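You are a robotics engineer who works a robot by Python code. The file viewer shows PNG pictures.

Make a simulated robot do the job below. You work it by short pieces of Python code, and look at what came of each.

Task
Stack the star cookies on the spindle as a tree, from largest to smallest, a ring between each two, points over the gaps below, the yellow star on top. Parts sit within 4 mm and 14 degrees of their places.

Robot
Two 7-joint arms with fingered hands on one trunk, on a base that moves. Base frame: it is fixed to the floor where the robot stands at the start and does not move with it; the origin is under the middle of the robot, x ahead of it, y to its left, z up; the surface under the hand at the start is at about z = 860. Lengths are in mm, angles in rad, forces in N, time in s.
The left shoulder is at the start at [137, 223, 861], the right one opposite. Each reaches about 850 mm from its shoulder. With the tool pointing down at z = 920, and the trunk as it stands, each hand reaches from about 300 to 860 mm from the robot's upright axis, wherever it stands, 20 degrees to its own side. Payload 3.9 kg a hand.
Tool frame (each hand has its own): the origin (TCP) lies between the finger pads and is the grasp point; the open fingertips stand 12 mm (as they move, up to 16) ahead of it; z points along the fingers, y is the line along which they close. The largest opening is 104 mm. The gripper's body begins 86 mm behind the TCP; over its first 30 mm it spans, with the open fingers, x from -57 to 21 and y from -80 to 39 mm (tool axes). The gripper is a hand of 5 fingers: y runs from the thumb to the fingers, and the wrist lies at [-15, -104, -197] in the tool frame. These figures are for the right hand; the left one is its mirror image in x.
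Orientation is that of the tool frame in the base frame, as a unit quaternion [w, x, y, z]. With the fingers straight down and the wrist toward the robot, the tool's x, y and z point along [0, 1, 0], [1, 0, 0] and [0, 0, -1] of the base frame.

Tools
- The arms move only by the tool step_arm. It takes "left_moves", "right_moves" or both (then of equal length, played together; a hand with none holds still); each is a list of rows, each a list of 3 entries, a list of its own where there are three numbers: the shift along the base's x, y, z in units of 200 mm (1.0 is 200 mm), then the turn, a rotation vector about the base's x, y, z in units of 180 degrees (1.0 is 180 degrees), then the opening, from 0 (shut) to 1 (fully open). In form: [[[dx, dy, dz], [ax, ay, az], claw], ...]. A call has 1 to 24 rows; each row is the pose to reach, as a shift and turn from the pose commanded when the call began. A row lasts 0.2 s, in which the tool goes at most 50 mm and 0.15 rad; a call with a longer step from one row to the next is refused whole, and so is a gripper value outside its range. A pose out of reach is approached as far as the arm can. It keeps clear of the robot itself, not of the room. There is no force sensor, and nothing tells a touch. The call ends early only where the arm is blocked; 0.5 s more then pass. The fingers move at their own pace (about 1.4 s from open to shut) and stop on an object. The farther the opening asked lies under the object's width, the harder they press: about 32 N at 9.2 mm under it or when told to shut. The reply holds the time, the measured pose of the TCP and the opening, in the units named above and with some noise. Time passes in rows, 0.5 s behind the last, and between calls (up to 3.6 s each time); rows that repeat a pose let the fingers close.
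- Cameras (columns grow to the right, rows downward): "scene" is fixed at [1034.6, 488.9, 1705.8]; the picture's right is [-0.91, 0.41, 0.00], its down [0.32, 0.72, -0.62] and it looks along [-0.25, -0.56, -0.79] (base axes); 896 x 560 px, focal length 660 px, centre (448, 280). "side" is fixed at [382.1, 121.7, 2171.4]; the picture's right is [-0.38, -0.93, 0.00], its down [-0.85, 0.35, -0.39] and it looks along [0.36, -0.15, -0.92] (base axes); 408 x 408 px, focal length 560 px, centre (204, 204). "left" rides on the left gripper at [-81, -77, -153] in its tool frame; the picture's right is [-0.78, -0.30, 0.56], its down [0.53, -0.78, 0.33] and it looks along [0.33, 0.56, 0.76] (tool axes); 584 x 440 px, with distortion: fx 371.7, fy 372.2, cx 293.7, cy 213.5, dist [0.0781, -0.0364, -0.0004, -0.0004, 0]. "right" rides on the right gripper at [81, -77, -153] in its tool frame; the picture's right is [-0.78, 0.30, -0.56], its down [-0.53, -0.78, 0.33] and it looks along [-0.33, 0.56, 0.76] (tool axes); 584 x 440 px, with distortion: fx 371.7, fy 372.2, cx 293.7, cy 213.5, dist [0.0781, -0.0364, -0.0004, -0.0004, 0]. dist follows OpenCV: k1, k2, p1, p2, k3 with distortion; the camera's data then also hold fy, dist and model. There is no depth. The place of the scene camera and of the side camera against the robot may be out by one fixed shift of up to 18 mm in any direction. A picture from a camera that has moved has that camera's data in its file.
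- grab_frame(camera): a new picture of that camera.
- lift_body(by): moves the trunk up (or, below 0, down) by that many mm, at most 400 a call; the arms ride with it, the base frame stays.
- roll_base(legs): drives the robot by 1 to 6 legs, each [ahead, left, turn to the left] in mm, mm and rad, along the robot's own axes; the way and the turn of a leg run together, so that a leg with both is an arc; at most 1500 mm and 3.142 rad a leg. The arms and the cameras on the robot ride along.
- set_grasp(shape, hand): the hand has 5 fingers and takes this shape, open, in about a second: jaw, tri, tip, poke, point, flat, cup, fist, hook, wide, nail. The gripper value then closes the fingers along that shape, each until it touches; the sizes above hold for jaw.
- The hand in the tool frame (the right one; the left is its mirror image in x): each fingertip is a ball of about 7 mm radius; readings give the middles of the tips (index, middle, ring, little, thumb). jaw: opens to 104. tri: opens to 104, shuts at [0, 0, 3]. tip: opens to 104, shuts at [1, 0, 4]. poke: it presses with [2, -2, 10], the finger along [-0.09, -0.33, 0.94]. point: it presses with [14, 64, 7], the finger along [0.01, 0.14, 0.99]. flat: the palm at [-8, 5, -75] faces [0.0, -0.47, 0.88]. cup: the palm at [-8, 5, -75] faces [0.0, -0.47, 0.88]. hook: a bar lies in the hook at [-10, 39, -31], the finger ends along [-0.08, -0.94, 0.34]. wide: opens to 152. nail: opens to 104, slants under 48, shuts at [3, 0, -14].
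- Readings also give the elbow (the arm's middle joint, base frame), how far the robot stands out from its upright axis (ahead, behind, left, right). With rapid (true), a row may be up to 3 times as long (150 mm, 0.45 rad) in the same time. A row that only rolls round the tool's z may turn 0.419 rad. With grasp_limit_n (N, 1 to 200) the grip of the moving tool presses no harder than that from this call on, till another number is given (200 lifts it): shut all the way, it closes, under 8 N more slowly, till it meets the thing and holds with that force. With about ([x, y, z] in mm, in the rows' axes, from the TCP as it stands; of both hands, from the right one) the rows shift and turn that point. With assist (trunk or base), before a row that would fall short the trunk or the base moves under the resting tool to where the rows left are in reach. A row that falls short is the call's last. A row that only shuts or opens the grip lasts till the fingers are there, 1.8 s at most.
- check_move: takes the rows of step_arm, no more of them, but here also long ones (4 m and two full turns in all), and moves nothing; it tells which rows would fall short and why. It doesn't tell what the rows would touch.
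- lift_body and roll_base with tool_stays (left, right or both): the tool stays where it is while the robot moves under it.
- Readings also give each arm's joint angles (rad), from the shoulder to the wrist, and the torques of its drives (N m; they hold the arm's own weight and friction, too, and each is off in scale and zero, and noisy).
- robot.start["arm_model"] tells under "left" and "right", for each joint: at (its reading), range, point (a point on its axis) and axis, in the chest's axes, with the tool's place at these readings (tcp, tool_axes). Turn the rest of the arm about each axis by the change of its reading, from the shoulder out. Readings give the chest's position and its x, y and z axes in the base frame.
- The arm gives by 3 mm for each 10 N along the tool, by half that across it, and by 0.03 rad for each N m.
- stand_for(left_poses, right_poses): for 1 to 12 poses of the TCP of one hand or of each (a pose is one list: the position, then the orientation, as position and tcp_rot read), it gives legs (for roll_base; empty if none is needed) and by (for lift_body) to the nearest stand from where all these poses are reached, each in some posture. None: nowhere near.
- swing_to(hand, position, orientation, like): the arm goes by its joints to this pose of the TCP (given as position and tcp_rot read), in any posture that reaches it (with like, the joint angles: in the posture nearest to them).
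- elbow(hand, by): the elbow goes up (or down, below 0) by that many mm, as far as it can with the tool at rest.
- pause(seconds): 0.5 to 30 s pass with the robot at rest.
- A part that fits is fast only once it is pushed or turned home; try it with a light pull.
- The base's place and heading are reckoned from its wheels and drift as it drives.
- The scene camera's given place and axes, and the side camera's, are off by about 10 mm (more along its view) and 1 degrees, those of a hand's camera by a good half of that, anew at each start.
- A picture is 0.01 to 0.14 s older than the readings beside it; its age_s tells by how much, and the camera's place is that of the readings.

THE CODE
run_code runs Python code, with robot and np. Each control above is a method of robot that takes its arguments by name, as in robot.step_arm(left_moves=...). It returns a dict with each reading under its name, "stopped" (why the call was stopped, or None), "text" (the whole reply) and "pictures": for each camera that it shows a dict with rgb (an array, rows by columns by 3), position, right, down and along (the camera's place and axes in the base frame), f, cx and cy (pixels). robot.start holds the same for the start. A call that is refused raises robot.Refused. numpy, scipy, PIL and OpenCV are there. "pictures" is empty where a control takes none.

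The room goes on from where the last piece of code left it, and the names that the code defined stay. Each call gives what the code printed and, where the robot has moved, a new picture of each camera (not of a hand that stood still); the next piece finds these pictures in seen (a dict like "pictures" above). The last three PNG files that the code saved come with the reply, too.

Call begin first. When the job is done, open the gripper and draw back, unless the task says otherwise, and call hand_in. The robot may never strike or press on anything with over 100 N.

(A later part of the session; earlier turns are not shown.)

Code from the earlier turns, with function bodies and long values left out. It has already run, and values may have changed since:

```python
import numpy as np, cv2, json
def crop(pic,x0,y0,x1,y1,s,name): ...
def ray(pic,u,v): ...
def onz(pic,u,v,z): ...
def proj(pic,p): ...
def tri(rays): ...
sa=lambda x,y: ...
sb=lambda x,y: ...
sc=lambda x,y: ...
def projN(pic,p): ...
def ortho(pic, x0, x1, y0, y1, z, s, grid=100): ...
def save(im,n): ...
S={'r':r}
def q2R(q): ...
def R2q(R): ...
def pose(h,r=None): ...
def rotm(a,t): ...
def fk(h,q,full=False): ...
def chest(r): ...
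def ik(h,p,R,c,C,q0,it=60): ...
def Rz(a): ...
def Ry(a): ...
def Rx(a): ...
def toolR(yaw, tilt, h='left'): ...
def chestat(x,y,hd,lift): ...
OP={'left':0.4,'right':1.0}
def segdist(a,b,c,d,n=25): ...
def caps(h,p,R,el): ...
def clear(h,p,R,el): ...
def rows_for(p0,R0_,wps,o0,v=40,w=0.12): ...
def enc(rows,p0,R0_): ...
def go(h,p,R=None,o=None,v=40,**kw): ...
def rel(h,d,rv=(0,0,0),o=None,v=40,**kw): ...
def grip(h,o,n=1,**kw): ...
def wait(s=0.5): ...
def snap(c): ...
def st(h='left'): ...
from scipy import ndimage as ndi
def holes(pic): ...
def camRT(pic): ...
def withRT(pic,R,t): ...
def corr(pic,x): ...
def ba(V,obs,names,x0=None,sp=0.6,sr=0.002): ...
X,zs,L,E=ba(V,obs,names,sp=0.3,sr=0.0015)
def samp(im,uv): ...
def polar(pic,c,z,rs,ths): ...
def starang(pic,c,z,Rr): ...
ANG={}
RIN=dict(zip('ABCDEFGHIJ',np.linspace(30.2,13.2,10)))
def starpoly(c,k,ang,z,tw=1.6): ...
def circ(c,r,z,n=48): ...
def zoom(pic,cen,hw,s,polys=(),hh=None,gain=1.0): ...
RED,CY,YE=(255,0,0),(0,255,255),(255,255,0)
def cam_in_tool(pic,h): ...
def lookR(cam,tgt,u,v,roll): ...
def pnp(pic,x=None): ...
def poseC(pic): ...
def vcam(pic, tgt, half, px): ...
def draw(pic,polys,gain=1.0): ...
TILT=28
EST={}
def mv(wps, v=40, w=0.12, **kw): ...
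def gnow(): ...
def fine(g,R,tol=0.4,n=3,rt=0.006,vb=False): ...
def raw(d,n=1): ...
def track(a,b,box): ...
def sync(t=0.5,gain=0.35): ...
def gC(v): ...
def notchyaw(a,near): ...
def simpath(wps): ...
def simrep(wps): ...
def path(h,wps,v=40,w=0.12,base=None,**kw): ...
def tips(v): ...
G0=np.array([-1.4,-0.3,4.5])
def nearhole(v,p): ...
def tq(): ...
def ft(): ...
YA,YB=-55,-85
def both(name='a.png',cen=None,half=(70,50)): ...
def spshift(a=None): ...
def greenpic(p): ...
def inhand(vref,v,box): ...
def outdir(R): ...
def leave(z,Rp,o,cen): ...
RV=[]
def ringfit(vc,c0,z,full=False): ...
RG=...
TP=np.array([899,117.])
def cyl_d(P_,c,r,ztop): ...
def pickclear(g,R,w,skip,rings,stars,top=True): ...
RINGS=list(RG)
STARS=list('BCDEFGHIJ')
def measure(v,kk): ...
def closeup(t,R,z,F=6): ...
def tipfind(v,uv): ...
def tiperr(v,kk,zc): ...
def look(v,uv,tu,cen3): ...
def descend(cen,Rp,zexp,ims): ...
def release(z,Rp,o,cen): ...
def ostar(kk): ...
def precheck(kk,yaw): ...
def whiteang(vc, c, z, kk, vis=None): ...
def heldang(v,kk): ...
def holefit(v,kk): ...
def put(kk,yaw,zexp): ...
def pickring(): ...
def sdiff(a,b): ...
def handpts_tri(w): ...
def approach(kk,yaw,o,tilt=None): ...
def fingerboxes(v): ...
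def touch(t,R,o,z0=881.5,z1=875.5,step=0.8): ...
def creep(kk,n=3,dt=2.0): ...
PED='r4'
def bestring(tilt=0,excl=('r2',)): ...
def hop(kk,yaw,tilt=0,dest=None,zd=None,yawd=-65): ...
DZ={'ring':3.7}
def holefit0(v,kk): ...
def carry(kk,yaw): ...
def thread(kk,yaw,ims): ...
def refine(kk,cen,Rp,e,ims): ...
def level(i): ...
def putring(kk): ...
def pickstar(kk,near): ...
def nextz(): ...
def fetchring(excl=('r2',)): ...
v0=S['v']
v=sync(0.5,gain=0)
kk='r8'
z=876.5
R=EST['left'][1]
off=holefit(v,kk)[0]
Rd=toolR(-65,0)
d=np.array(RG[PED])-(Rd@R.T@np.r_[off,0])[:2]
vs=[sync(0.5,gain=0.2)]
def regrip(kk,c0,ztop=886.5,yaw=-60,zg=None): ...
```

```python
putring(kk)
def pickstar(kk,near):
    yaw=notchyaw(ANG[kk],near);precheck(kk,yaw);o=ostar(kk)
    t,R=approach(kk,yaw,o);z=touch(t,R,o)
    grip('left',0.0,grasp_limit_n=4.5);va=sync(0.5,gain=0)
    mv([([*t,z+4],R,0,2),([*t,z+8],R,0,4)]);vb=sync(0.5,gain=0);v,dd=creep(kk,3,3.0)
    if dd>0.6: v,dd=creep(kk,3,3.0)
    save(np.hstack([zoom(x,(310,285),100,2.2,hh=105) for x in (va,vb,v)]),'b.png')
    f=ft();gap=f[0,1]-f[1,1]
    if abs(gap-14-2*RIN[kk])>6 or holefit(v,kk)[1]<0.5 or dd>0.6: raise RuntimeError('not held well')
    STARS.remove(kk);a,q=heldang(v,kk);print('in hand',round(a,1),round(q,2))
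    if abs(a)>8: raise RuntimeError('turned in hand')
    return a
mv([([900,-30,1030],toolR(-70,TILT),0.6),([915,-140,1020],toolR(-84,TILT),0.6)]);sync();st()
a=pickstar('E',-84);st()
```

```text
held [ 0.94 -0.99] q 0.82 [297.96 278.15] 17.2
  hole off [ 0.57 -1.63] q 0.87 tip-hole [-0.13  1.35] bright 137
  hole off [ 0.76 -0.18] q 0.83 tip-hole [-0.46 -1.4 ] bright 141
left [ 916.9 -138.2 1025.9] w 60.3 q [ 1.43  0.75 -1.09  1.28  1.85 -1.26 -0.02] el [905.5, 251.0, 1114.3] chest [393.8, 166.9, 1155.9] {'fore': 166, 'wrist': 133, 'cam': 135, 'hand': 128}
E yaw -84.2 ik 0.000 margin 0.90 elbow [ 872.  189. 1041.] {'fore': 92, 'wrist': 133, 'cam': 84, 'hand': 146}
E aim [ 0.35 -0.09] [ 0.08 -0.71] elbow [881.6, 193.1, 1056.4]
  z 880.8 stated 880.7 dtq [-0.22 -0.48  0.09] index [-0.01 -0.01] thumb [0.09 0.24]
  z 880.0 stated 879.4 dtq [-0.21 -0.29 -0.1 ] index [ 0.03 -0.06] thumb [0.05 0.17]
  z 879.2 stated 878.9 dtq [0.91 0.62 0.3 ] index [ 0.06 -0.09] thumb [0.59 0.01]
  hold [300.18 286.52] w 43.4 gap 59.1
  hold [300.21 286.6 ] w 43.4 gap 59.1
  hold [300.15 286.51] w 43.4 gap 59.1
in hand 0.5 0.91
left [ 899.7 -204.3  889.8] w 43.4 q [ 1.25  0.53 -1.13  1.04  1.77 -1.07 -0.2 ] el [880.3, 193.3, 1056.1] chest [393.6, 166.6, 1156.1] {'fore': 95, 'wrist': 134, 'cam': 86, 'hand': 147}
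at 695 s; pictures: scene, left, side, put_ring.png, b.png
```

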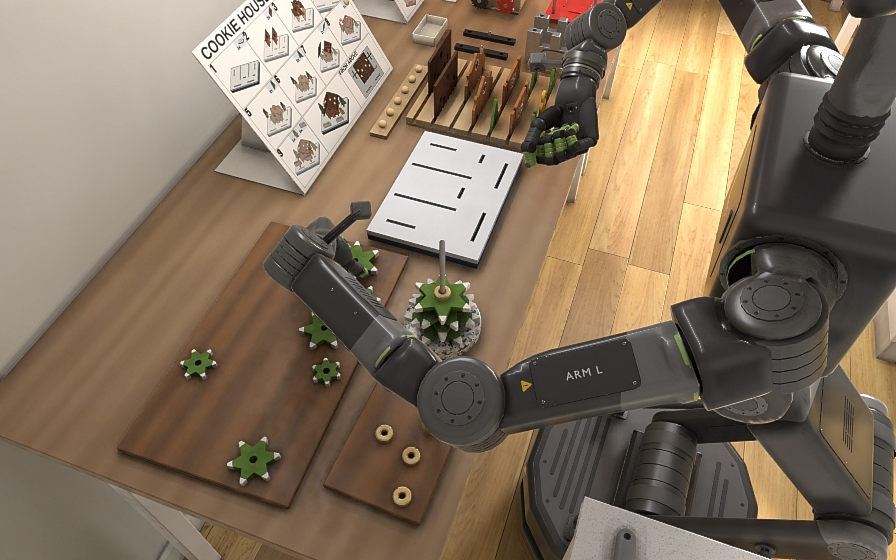

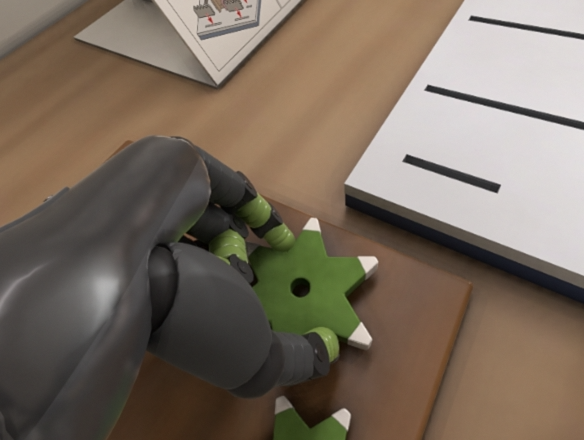

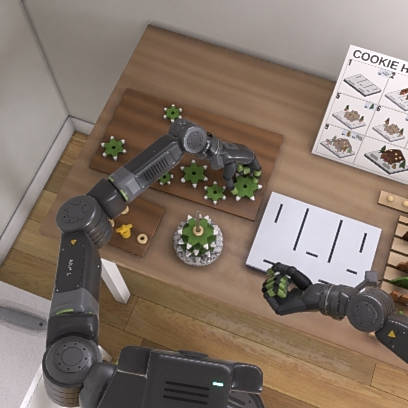

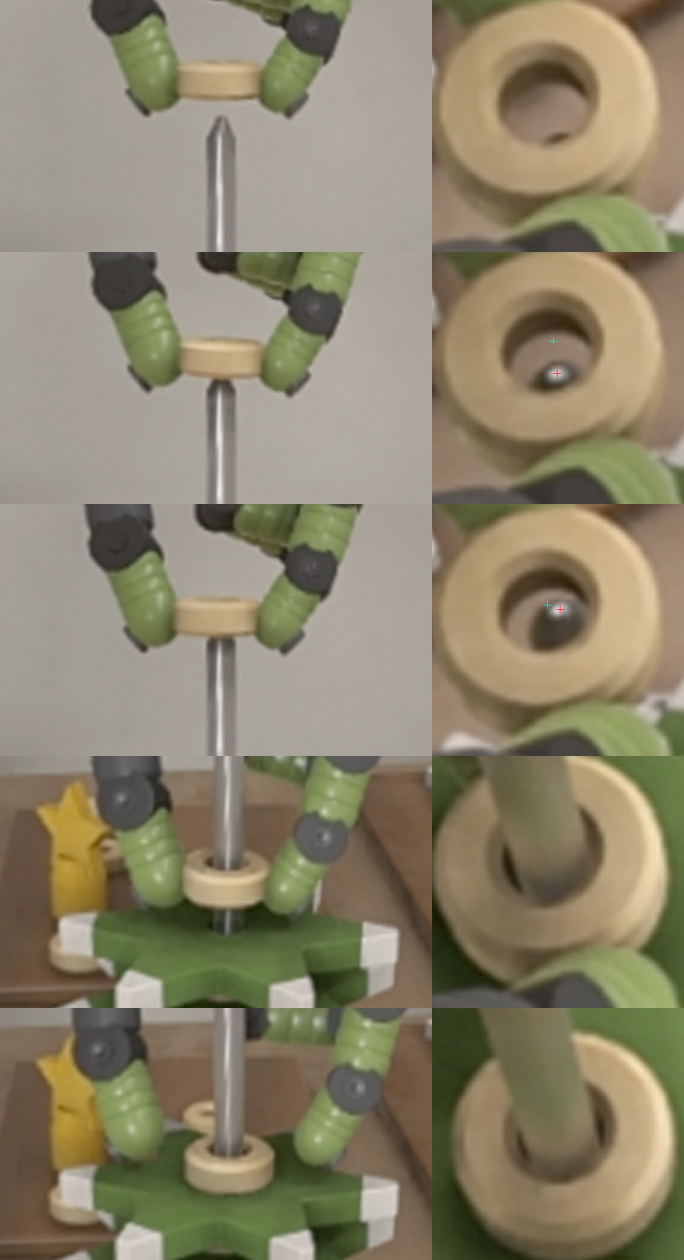

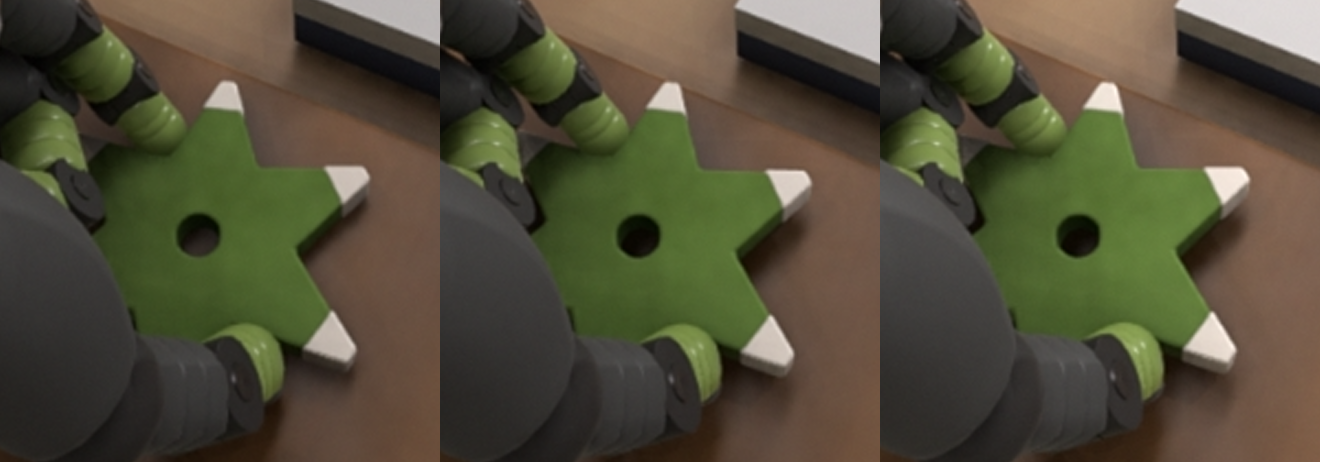

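```python
put('E',YA+0.5-a,nextz())
def hop(kk,yaw,tilt=0,dest=None,yawd=-65):
    DZ['ring']=-0.2
    t,R=approach(kk,yaw,0.34,tilt);z=touch(t,R,0.34)
    mv([([*t,z+0.5],R,0.34)],v=3)
    grip('left',0.0,grasp_limit_n=2.5);va=sync(0.5,gain=0)
    mv([([*t,z+4],R,0,2),([*t,z+15],R,0,5)]);vb=sync(0,gain=0);off,q,uv=holefit(vb,kk);print('  lifted',off,round(q,2),uv,S['r']['left_width'])
    if q<0.3: raise RuntimeError('not held')
    Rd=toolR(yawd,tilt);off=(Rd@R.T@np.r_[off,0])[:2];d=np.array(RG[PED] if dest is None else dest)-off
    mv([([*d,z+15],Rd,0,12)],w=0.08);vc_=sync(0.5,gain=0.3)
    return z,d,Rd,[va,vb,vc_]
def fetchring(excl=('r2',),force=None):
    kk,yaw,c_=force or bestring(0,excl);print(kk,yaw,'clearance',c_)
    if c_<3: raise RuntimeError('no room')
    g=gnow();mv([([g[0]+25,g[1]+35,max(g[2],1030)],EST['left'][1],0.34),([*RG[PED],1030],toolR(-65,0),0.34)])
    mv([([*RG[PED],930],toolR(-65,0),0.34)]);v=sync();m,q=ringfit(corr(v,X),RG[PED],877.3);print('  pedestal',m-RG[PED],round(q))
    if q>60: RG[PED]=tuple(0.7*m+0.3*np.array(RG[PED]))
    z,d,Rd,vs=hop(kk,yaw)
    mv([([*d,z+10],Rd,0,2)]);vs.append(sync(0,gain=0));grip('left',0.38);vs.append(sync(gain=0))
    save(np.hstack([zoom(x,(305,290),50,2.8) for x in vs]),'a.png')
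    regrip(kk,RG[PED],zg=883.5);RINGS.remove(kk);return kk
kk=fetchring(force=('r6',-65,20))
```

```text
held [-0.09  1.26] q 0.81 [299.68 286.51] 43.6
  hole off [-0.12  1.26] q 0.79 tip-hole [-0.76  1.03] bright 158
  hole off [-0.1   1.19] q 0.82 tip-hole [0.51 0.22] bright 134
  z 961.6 stated [813.4 -41.9 962.4] dtq [ 0.99  0.32 -0.12]
  z 960.6 stated [812.  -40.7 961.3] dtq [1.14 0.23 0.  ]
  z 959.6 stated [812.3 -41.3 960.8] dtq [1.45 0.52 0.04]
  z 958.6 stated [814.4 -41.4 959.8] dtq [1.47 1.07 0.15]
E seated at 958.6 width 43.3
r6 -65 clearance 20
  pedestal [-1.82  3.09] 96
r6 aim [ 0.09 -1.01] [ 0.32 -1.27] elbow [814.3, 523.3, 1163.5]
  z 880.8 stated 880.2 dtq [ 0.41  0.19 -0.1 ] index [-0.08 -0.03] thumb [0.   0.19]
  z 880.0 stated 878.8 dtq [ 0.84  0.07 -0.06] index [-0.2  -0.03] thumb [0.02 0.22]
  z 879.2 stated 878.3 dtq [ 0.5   0.99 -0.03] index [-0.14 -0.04] thumb [-0.01  0.19]
  z 878.4 stated 878.3 dtq [0.32 0.88 0.  ] index [-0.13 -0.03] thumb [0.02 0.18]
  z 877.6 stated 878.0 dtq [1.94 1.88 0.23] index [0.01 0.22] thumb [0.07 0.38]
  lifted [-1.32 -0.8 ] 0.83 [302.42 281.64] 20.0
  regrip aim [ 0.23 -0.51  0.45 -0.39]
  lateral 0.68
  hold [296.11 278.31] w 19.2 gap 33.3
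  hold [296.5  278.03] w 19.2 gap 33.3
  hold [296.12 278.29] w 19.2 gap 33.3
at 757 s; pictures: scene, left, side, put_star.png, a.png, b.png
```

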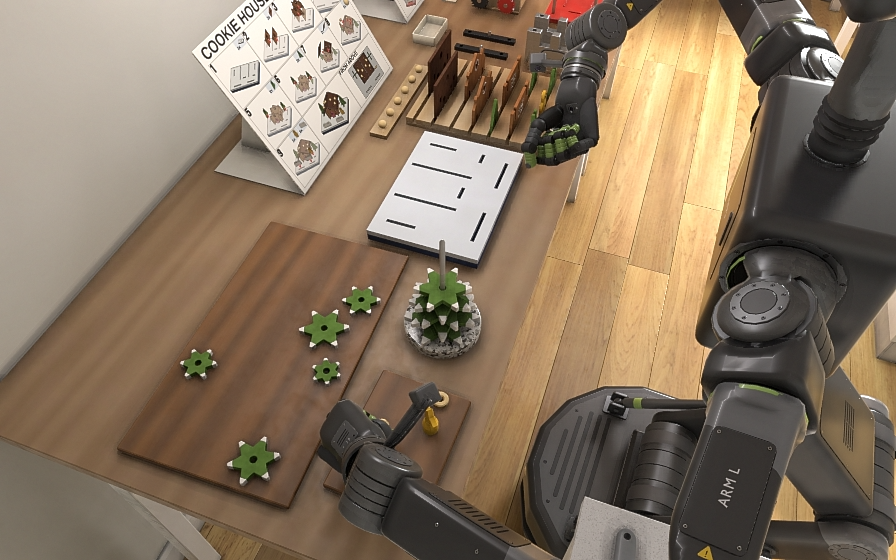

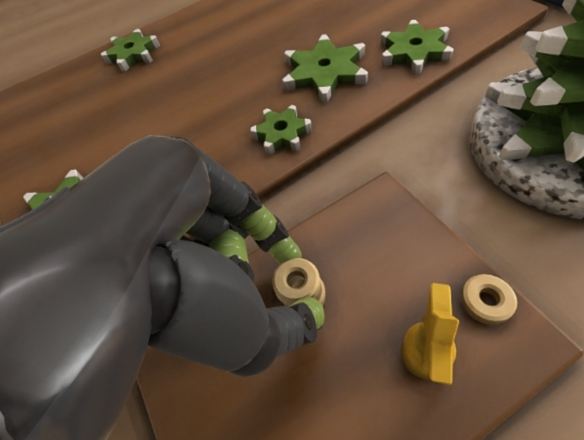

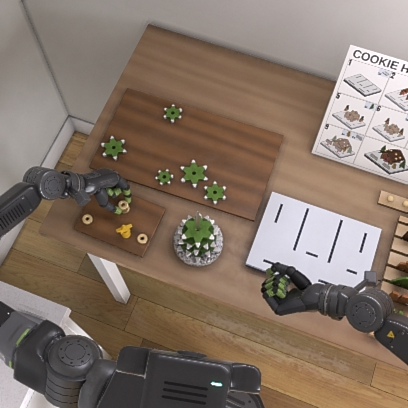

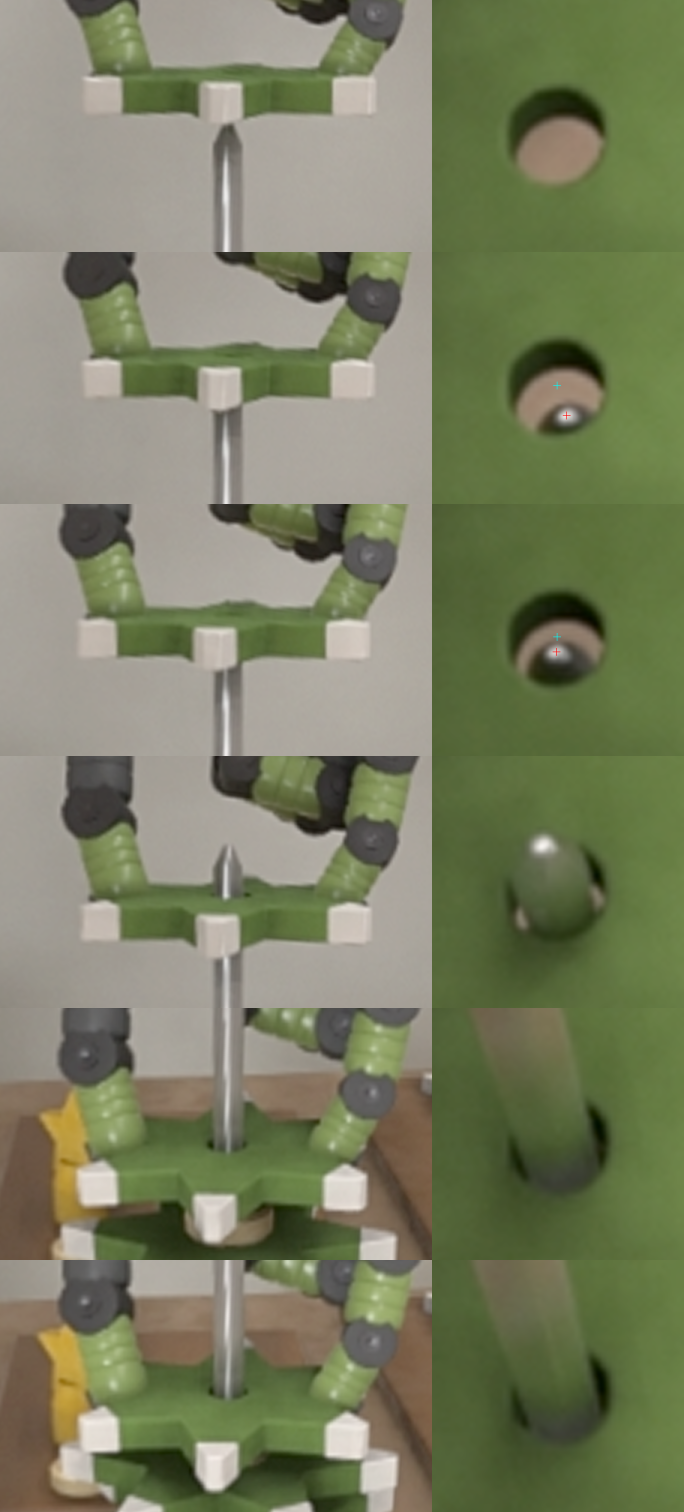

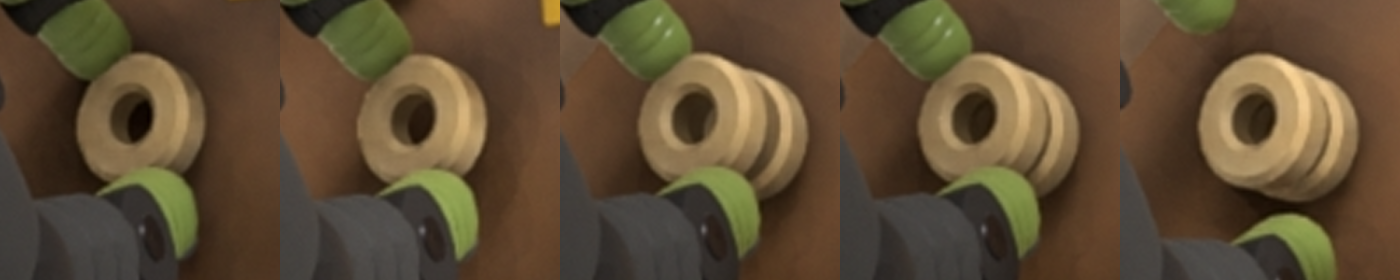

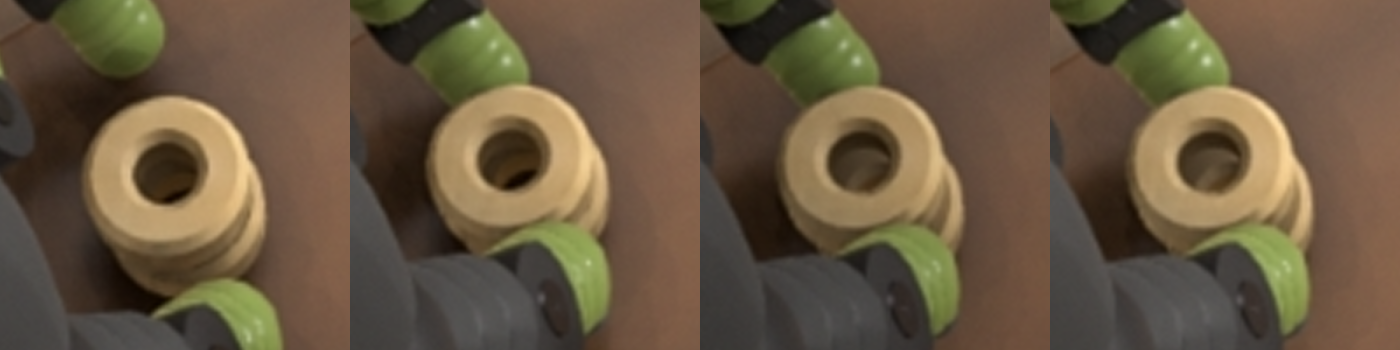

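```python
putring(kk)
mv([([920,-20,1040],toolR(-52,TILT),0.55)])
a=pickstar('F',-50);st();put('F',YB+0.5-a,nextz())
```

```text
held [ 1.41 -1.73] q 0.78 [297.47 276.65] 19.2
  hole off [ 0.93 -1.18] q 0.91 tip-hole [-0.18  0.12] bright 140
F yaw -50.0 ik 0.000 margin 1.04 elbow [ 896.  335. 1059.] {'fore': 154, 'wrist': 147, 'cam': 93, 'hand': 156}
F aim [-0.52  0.61] [ 0.41 -0.18] elbow [897.2, 335.8, 1071.0]
  z 880.8 stated 881.8 dtq [ 0.55 -0.51 -0.14] index [-0.05  0.03] thumb [0.   0.31]
  z 880.0 stated 880.2 dtq [ 0.94 -0.05 -0.11] index [-0.   -0.03] thumb [-0.01  0.3 ]
  z 879.2 stated 879.9 dtq [ 0.22 -0.3   0.01] index [-0.03  0.02] thumb [0.08 0.41]
  z 878.4 stated 879.3 dtq [1.95 0.29 0.06] index [-0.01 -0.02] thumb [0.06 0.16]
  z 877.6 stated 878.5 dtq [1.73 0.89 0.18] index [ 0.04 -0.03] thumb [-0.31  3.46]
  hold [298.88 285.96] w 40.5 gap 55.9
  hold [298.89 285.93] w 40.5 gap 55.9
  hold [299.02 285.5 ] w 40.6 gap 56.9
in hand -0.9 0.9
left [987.  -95.5 887.8] w 40.6 q [ 1.15  0.98 -1.17  1.5   1.45 -0.77  0.53] el [897.3, 338.4, 1067.2] chest [395.9, 167.5, 1153.8] {'fore': 155, 'wrist': 147, 'cam': 93, 'hand': 156}
  held [0.94 0.17] q 0.77 [298.52 284.96] 40.3
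  hole off [0.79 0.12] q 0.76 tip-hole [-1.55 -0.4 ] bright 150
  hole off [0.68 0.42] q 0.77 tip-hole [0.16 0.1 ] bright 150
  z 979.6 stated [812.3 -42.6 978.1] dtq [0.88 0.3  0.24]
F seated at 979.6 width 40.8
at 817 s; pictures: scene, left, side, put_ring.png, b.png, put_star.png
```

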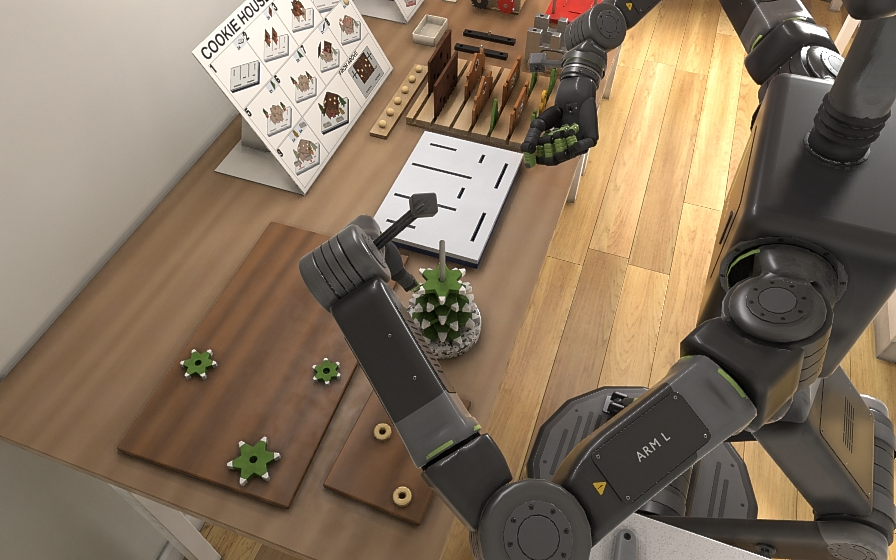

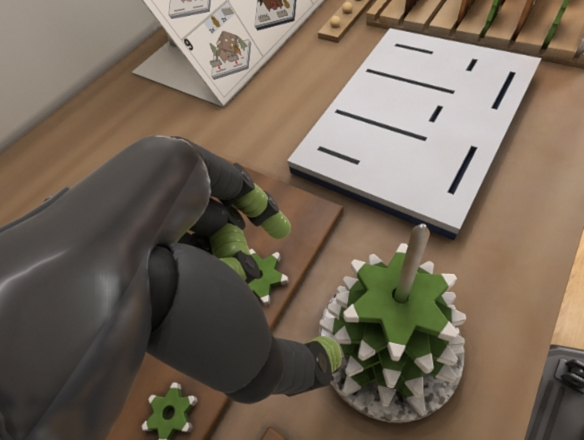

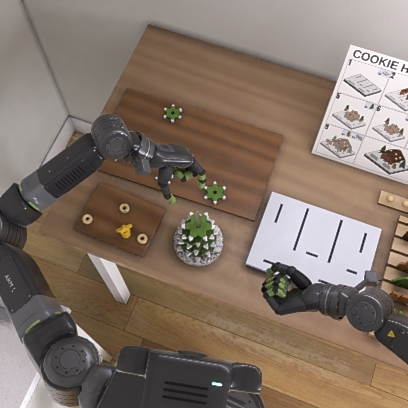

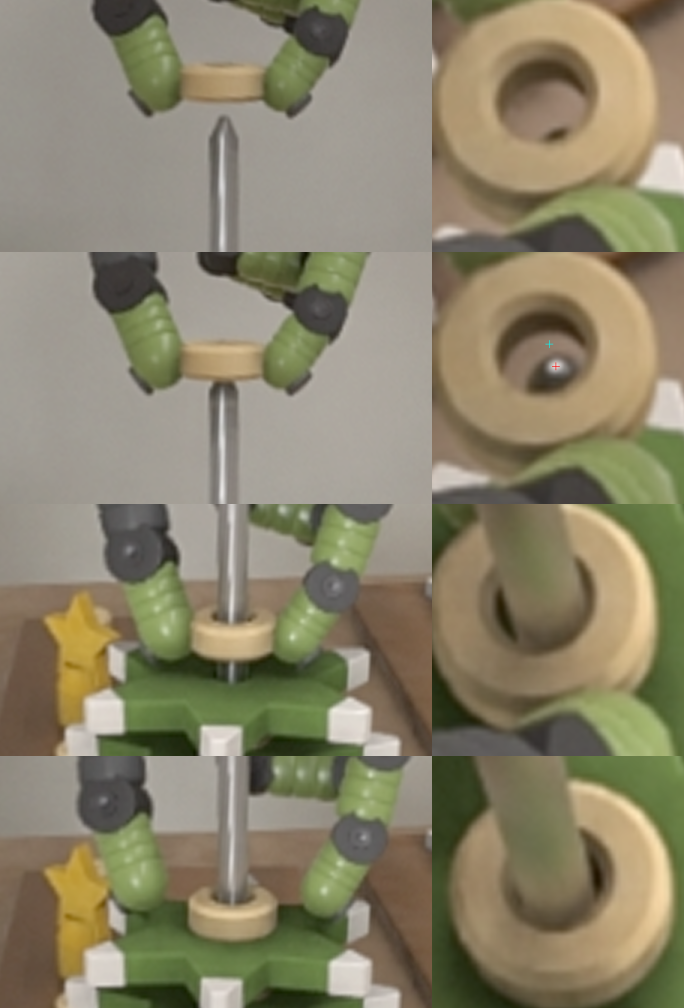

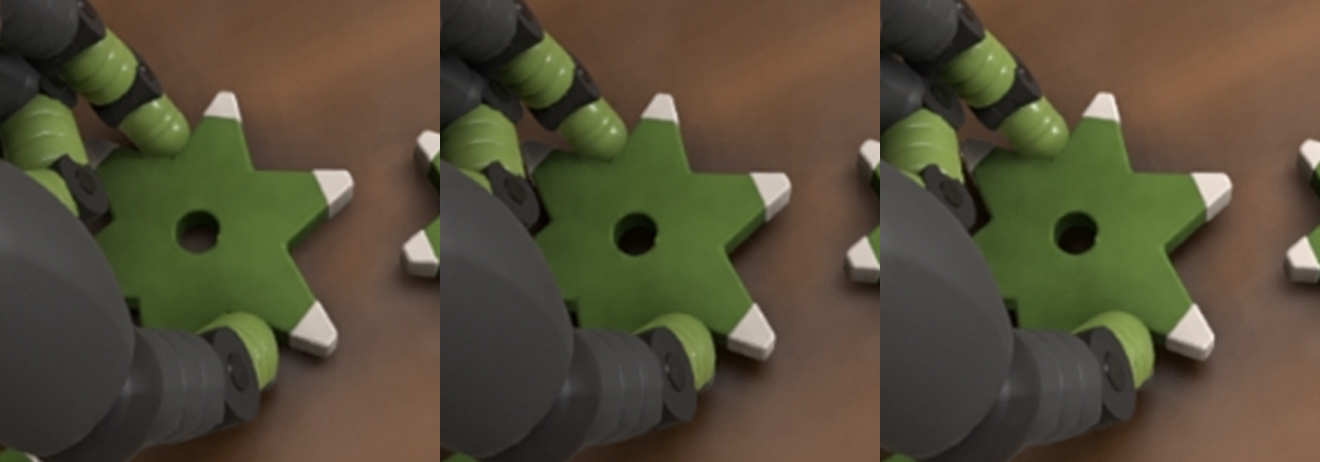

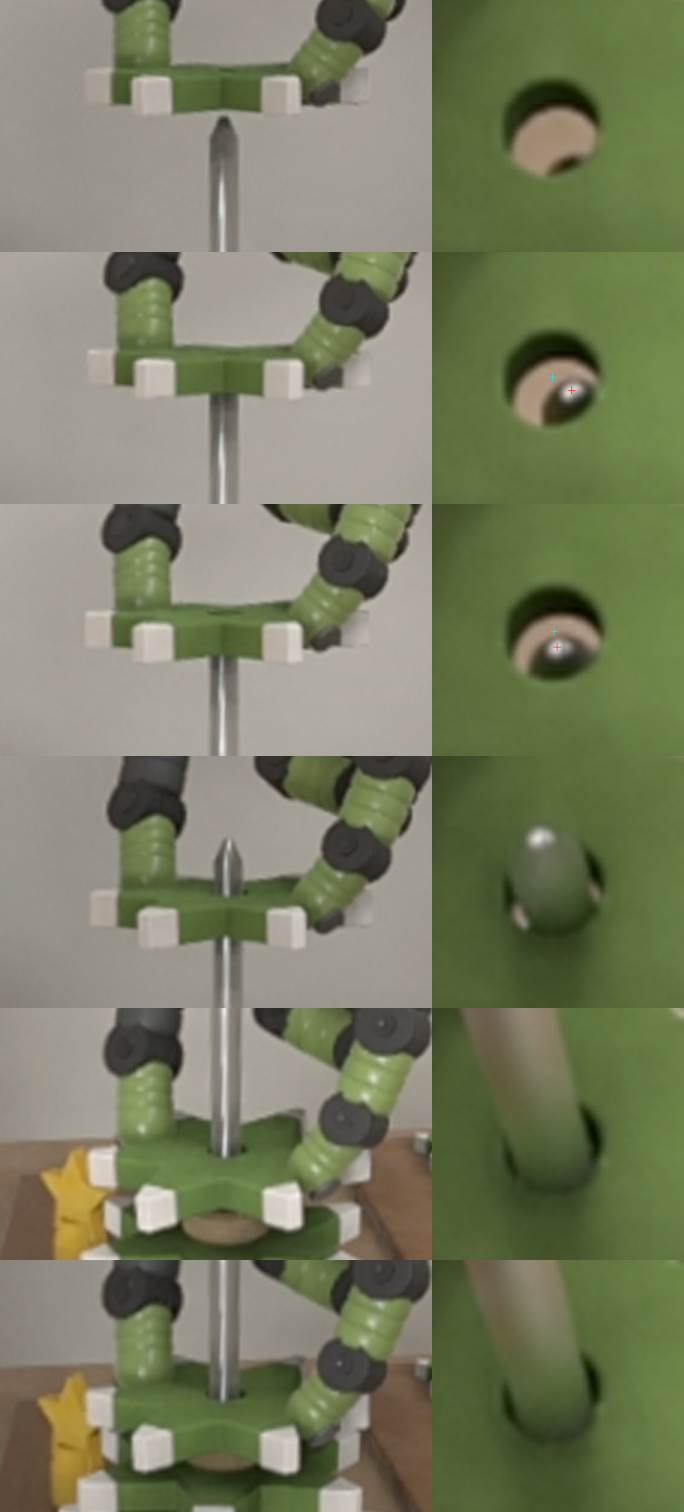

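```python
kk=fetchring(force=('r9',-40,20))
putring(kk)
```

```text
r9 -40 clearance 20
  pedestal [ 0.44 -1.23] 96
r9 aim [1.08 0.75] [ 0.26 -0.01] elbow [794.9, 538.8, 1178.4]
  z 880.8 stated 881.0 dtq [ 0.71  0.15 -0.08] index [-0.06  0.02] thumb [-0.05  0.11]
  z 880.0 stated 879.9 dtq [ 0.56 -0.07 -0.11] index [-0.09  0.03] thumb [-0.04  0.12]
  z 879.2 stated 878.9 dtq [ 0.98 -0.05 -0.1 ] index [-0.1   0.08] thumb [-0.    0.19]
  z 878.4 stated 878.2 dtq [ 0.98 -0.26  0.09] index [-0.14  0.08] thumb [0.   0.21]
  z 877.6 stated 876.7 dtq [1.05 0.68 0.  ] index [-0.11  0.05] thumb [0.02 0.2 ]
  z 876.8 stated 878.2 dtq [0.82 0.57 0.03] index [0.37 2.01] thumb [0.05 0.46]
  lifted [-1.14 -0.37] 0.81 [302.13 283.5 ] 18.6
  regrip aim [ 0.16  1.38  1.2  -0.28]
  lateral -0.39
  hold [298.94 278.93] w 17.8 gap 33.3
  hold [299.31 279.14] w 16.9 gap 33.3
  hold [299.26 279.02] w 16.9 gap 33.3
  held [ 0.24 -1.18] q 0.76 [299.39 278.17] 16.9
  hole off [ 0.24 -0.66] q 0.76 tip-hole [-0.36  0.17] bright 174
at 877 s; pictures: scene, left, side, a.png, b.png, put_ring.png
```

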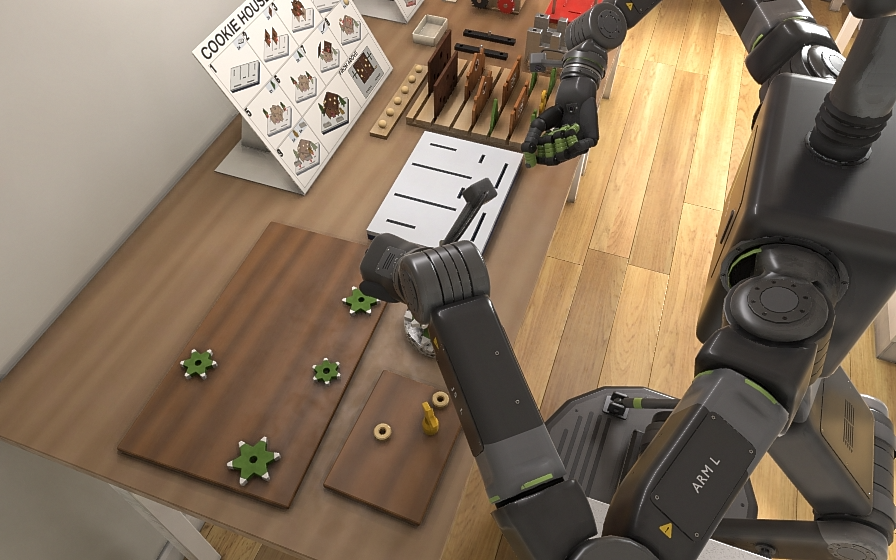

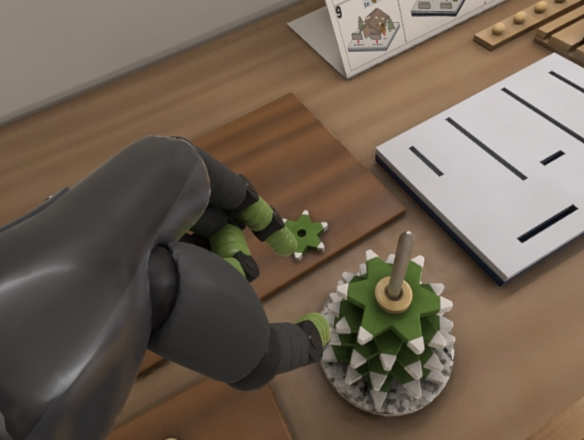

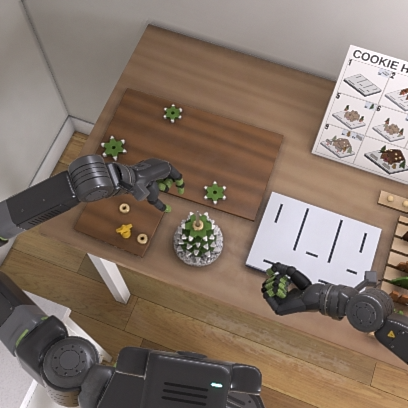

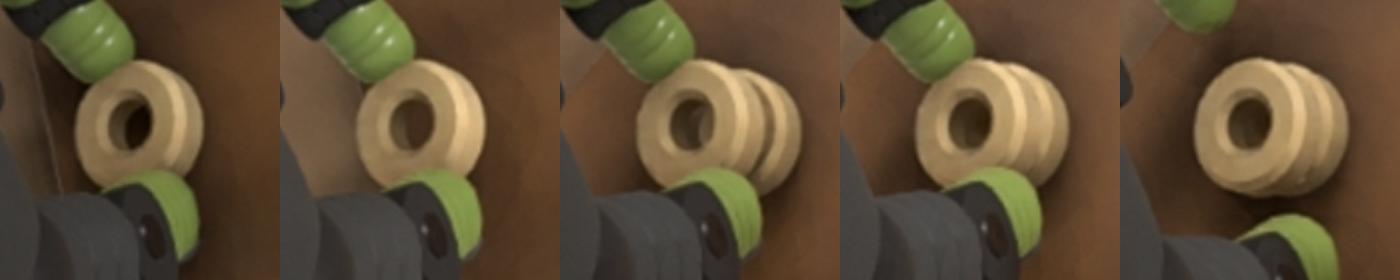

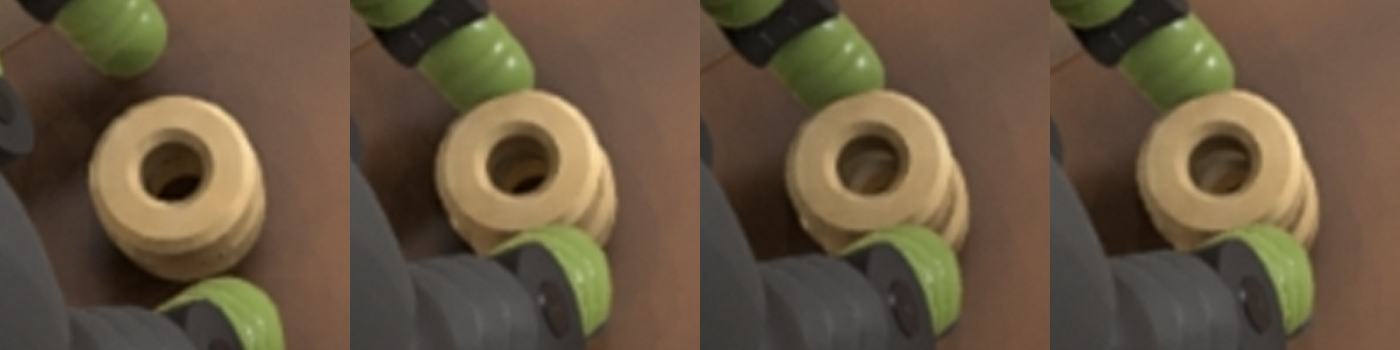

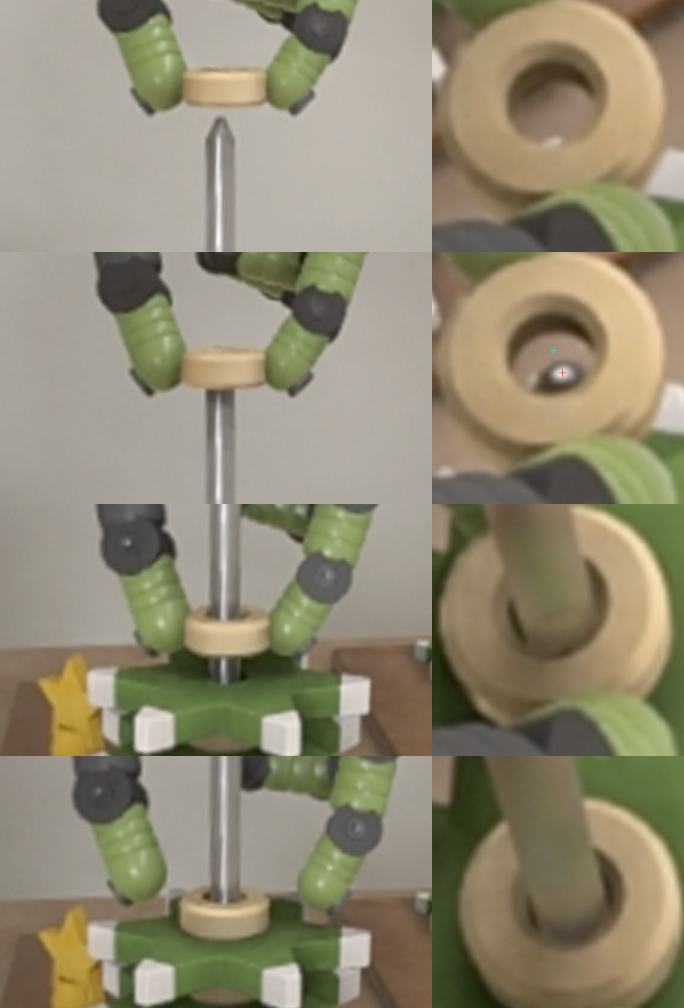

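```python
def tipfind(v,uv):
    B=ndi.gaussian_filter(v['rgb'][...,2].astype(float),0.8);yy,xx=np.mgrid[:440,:584]
    best=None;th=np.linspace(0,2*np.pi,16,endpoint=False)
    for j in range(int(uv[1])-10,int(uv[1])+12):
        for i in range(int(uv[0])-10,int(uv[0])+12):
            if np.hypot(i-uv[0],j-uv[1])>10.5: continue
            ring=ndi.map_coordinates(B,[j+3.3*np.sin(th),i+3.3*np.cos(th)],order=1)
            s=B[j,i]-np.percentile(ring,85)
            if best is None or s>best[0]: best=(s,i,j)
    s,i,j=best;w=np.clip(B-0.8*B[j,i],0,None)*(np.hypot(xx-i,yy-j)<3);cy,cx=ndi.center_of_mass(w)
    return np.array([cx,cy]),(B[j,i] if s>25 else 0)
mv([([930,10,1060],toolR(-50,TILT),0.5)])
a=pickstar('G',-42);put('G',YA+0.5-a,nextz())
```

```text
G yaw -42.3 ik 0.000 margin 1.03 elbow [ 885.  392. 1069.] {'fore': 339, 'wrist': 337, 'cam': 280, 'hand': 334}
G aim [0.38 0.53] [0.33 0.8 ] elbow [890.1, 399.5, 1090.6]
  z 880.8 stated 882.1 dtq [ 0.66 -0.38 -0.09] index [-0.03  0.  ] thumb [0.06 0.14]
  z 880.0 stated 880.2 dtq [ 0.56 -0.33 -0.05] index [-0.02 -0.03] thumb [0.08 0.17]
  z 879.2 stated 879.8 dtq [-0.03 -0.09 -0.07] index [-0.05  0.01] thumb [0.09 0.21]
  z 878.4 stated 879.8 dtq [ 0.16 -0.65  0.16] index [-0.05 -0.02] thumb [0.04 0.15]
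  z 877.6 stated 879.4 dtq [ 0.87 -0.04 -0.05] index [-0.05 -0.02] thumb [0.07 0.22]
  z 876.8 stated 878.8 dtq [2.32 0.81 0.22] index [-0.04 -0.01] thumb [0.18 0.05]
  hold [299.12 283.83] w 36.5 gap 53.1
  hold [299.09 284.15] w 37.0 gap 51.9
  hold [298.92 284.51] w 35.8 gap 51.6
  hold [298.92 284.52] w 35.8 gap 51.6
  hold [298.93 284.51] w 35.8 gap 51.6
  hold [298.92 284.53] w 35.8 gap 51.6
in hand -0.6 0.92
  held [0.82 0.18] q 0.82 [298.61 284.14] 35.6
  hole off [0.79 0.14] q 0.82 tip-hole [-0.24 -0.16] bright 146
  z 997.6 stated [811.8 -40.8 998.7] dtq [ 0.49  0.03 -0.16]
  z 996.6 stated [812.7 -41.  998.3] dtq [ 0.68  0.1  -0.16]
  z 995.6 stated [812.7 -40.3 996.8] dtq [0.56 0.25 0.15]
  z 994.6 stated [812.6 -39.9 996.5] dtq [1.37 0.73 0.04]
G seated at 994.6 width 35.5
at 929 s; pictures: scene, left, side, b.png, put_star.png
```

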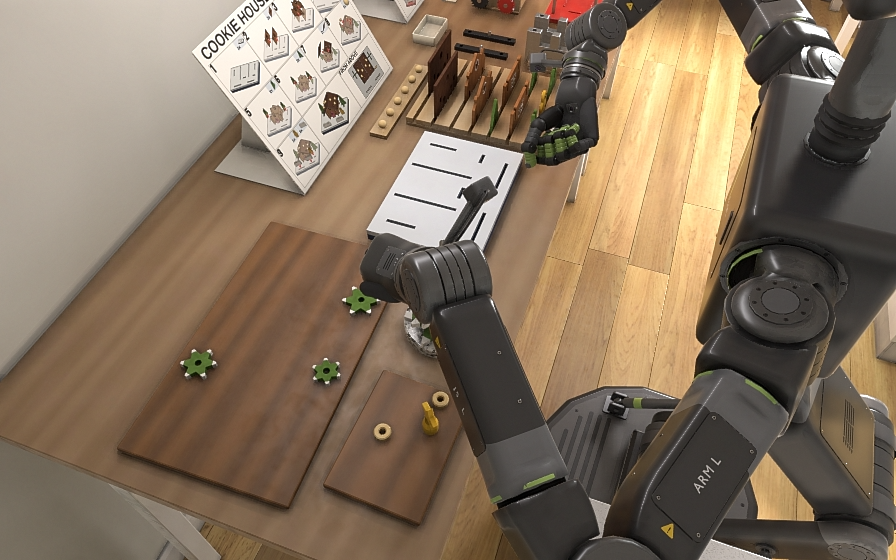

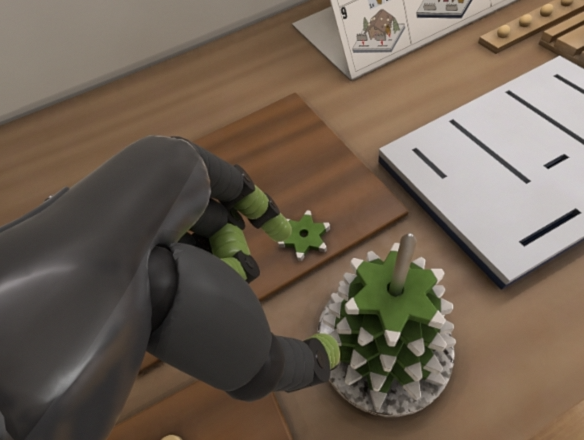

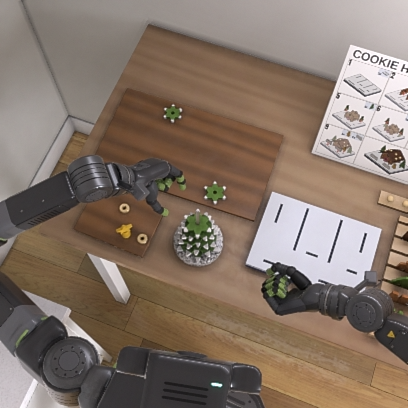

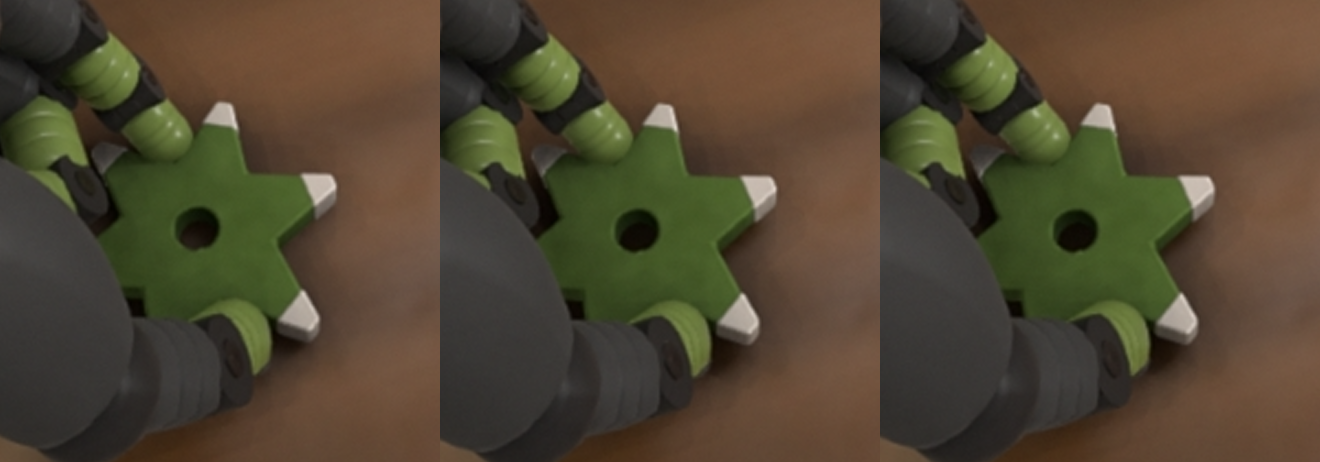

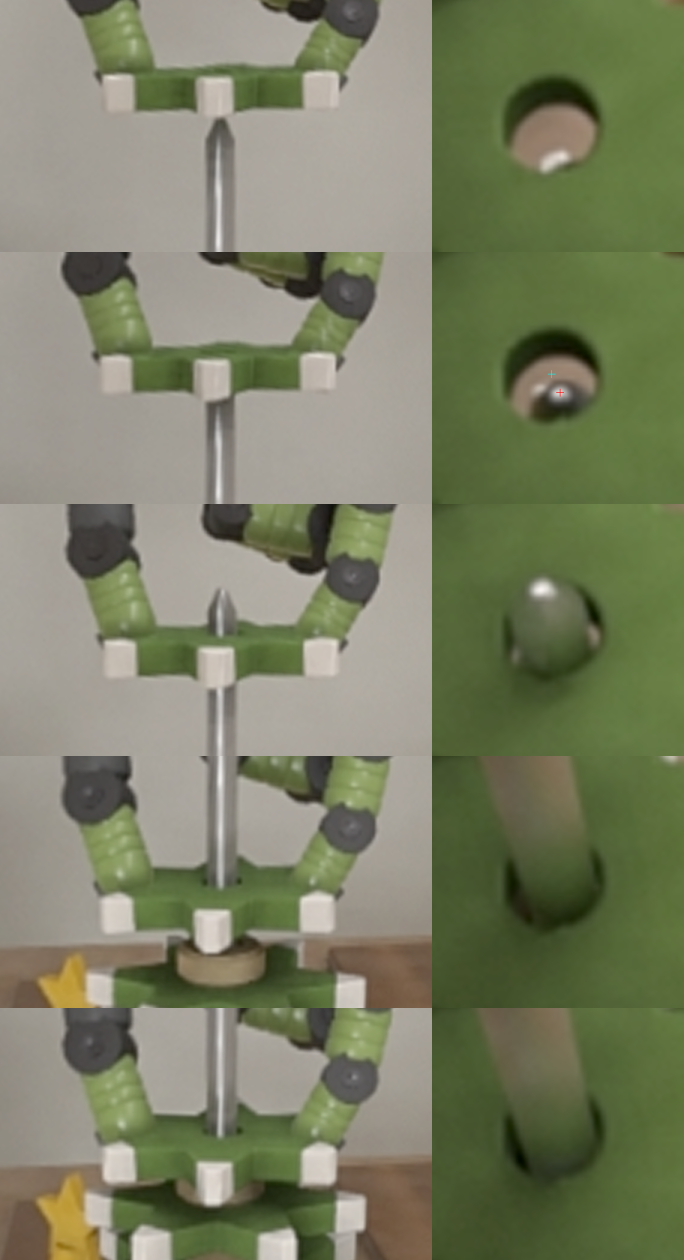

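```python
mv([([900,20,1070],EST['left'][1],0.5),([950,150,1000],toolR(-45,10),0.6)]);v1=sync();st()
mv([([975,130,970],toolR(-70,0),0.6)]);v2=sync();st()
def toppoly(c,ang,zc,Ro,Ri,side):
    u=np.array([np.cos(np.radians(ang)),np.sin(np.radians(ang)),0]);n=np.array([-u[1],u[0],0])
    return np.array([np.array([*c,zc])+side*n+(Ro if j%2==0 else Ri)*(np.sin(j*np.pi/5)*u+np.cos(j*np.pi/5)*np.array([0,0,1])) for j in range(10)])
def topdraw(x,c,ang,zc,Ro=21,Ri=10.5,z0=869,h=24): return zoom(x,[*c,z0+28],70,4,[(circ(c,10.5,z0),RED),(circ(c,10.5,z0+h),RED),(toppoly(c,ang,zc,Ro,Ri,4),CY),(toppoly(c,ang,zc,Ro,Ri,-4),CY)],hh=70)
save(np.hstack([topdraw(corr(x,X),TP,90,906) for x in (v1,v2,RV[3])]),'a.png')
c,C=chest(S['r']);q0=np.array(S['r']['left_joint angles'])
for tl in (0,14,28):
    R=toolR(0,tl);print(tl,ik('left',np.array([*TP,906.])-R@G0,R,c,C,q0,40))
```

```text
left [ 957.1  151.4 1003. ] w 62.3 q [ 1.33  1.74 -1.14  2.14  1.53 -1.01  0.55] el [797.2, 537.1, 1168.8] chest [395.6, 169.0, 1151.1] {'fore': 290, 'wrist': 242, 'cam': 208, 'hand': 218}
left [975.7 131.6 972.6] w 62.3 q [ 1.28  1.61 -1.16  2.    1.61 -0.97 -0.01] el [828.1, 510.1, 1157.5] chest [395.9, 168.7, 1151.1] {'fore': 272, 'wrist': 227, 'cam': 202, 'hand': 202}
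0 (array([ 1.46,  1.28, -1.56,  2.39,  0.83, -1.74,  1.91]), np.float64(8.228051094621059e-16), np.float64(0.12025760672538954), array([ 885.5 ,  421.75, 1129.38]))
14 (array([ 1.14,  1.46, -1.29,  2.48,  0.69, -1.48,  1.98]), np.float64(9.221210541611382e-16), np.float64(0.03665997436798074), array([ 855.3 ,  477.22, 1127.02]))
28 (array([ 1.14,  1.64, -1.44,  2.51,  0.49, -1.13,  2.18]), np.float64(0.004495968415903217), np.float64(0.0), array([ 823.27,  518.52, 1151.09]))
at 934 s; pictures: scene, left, side, a.png
```

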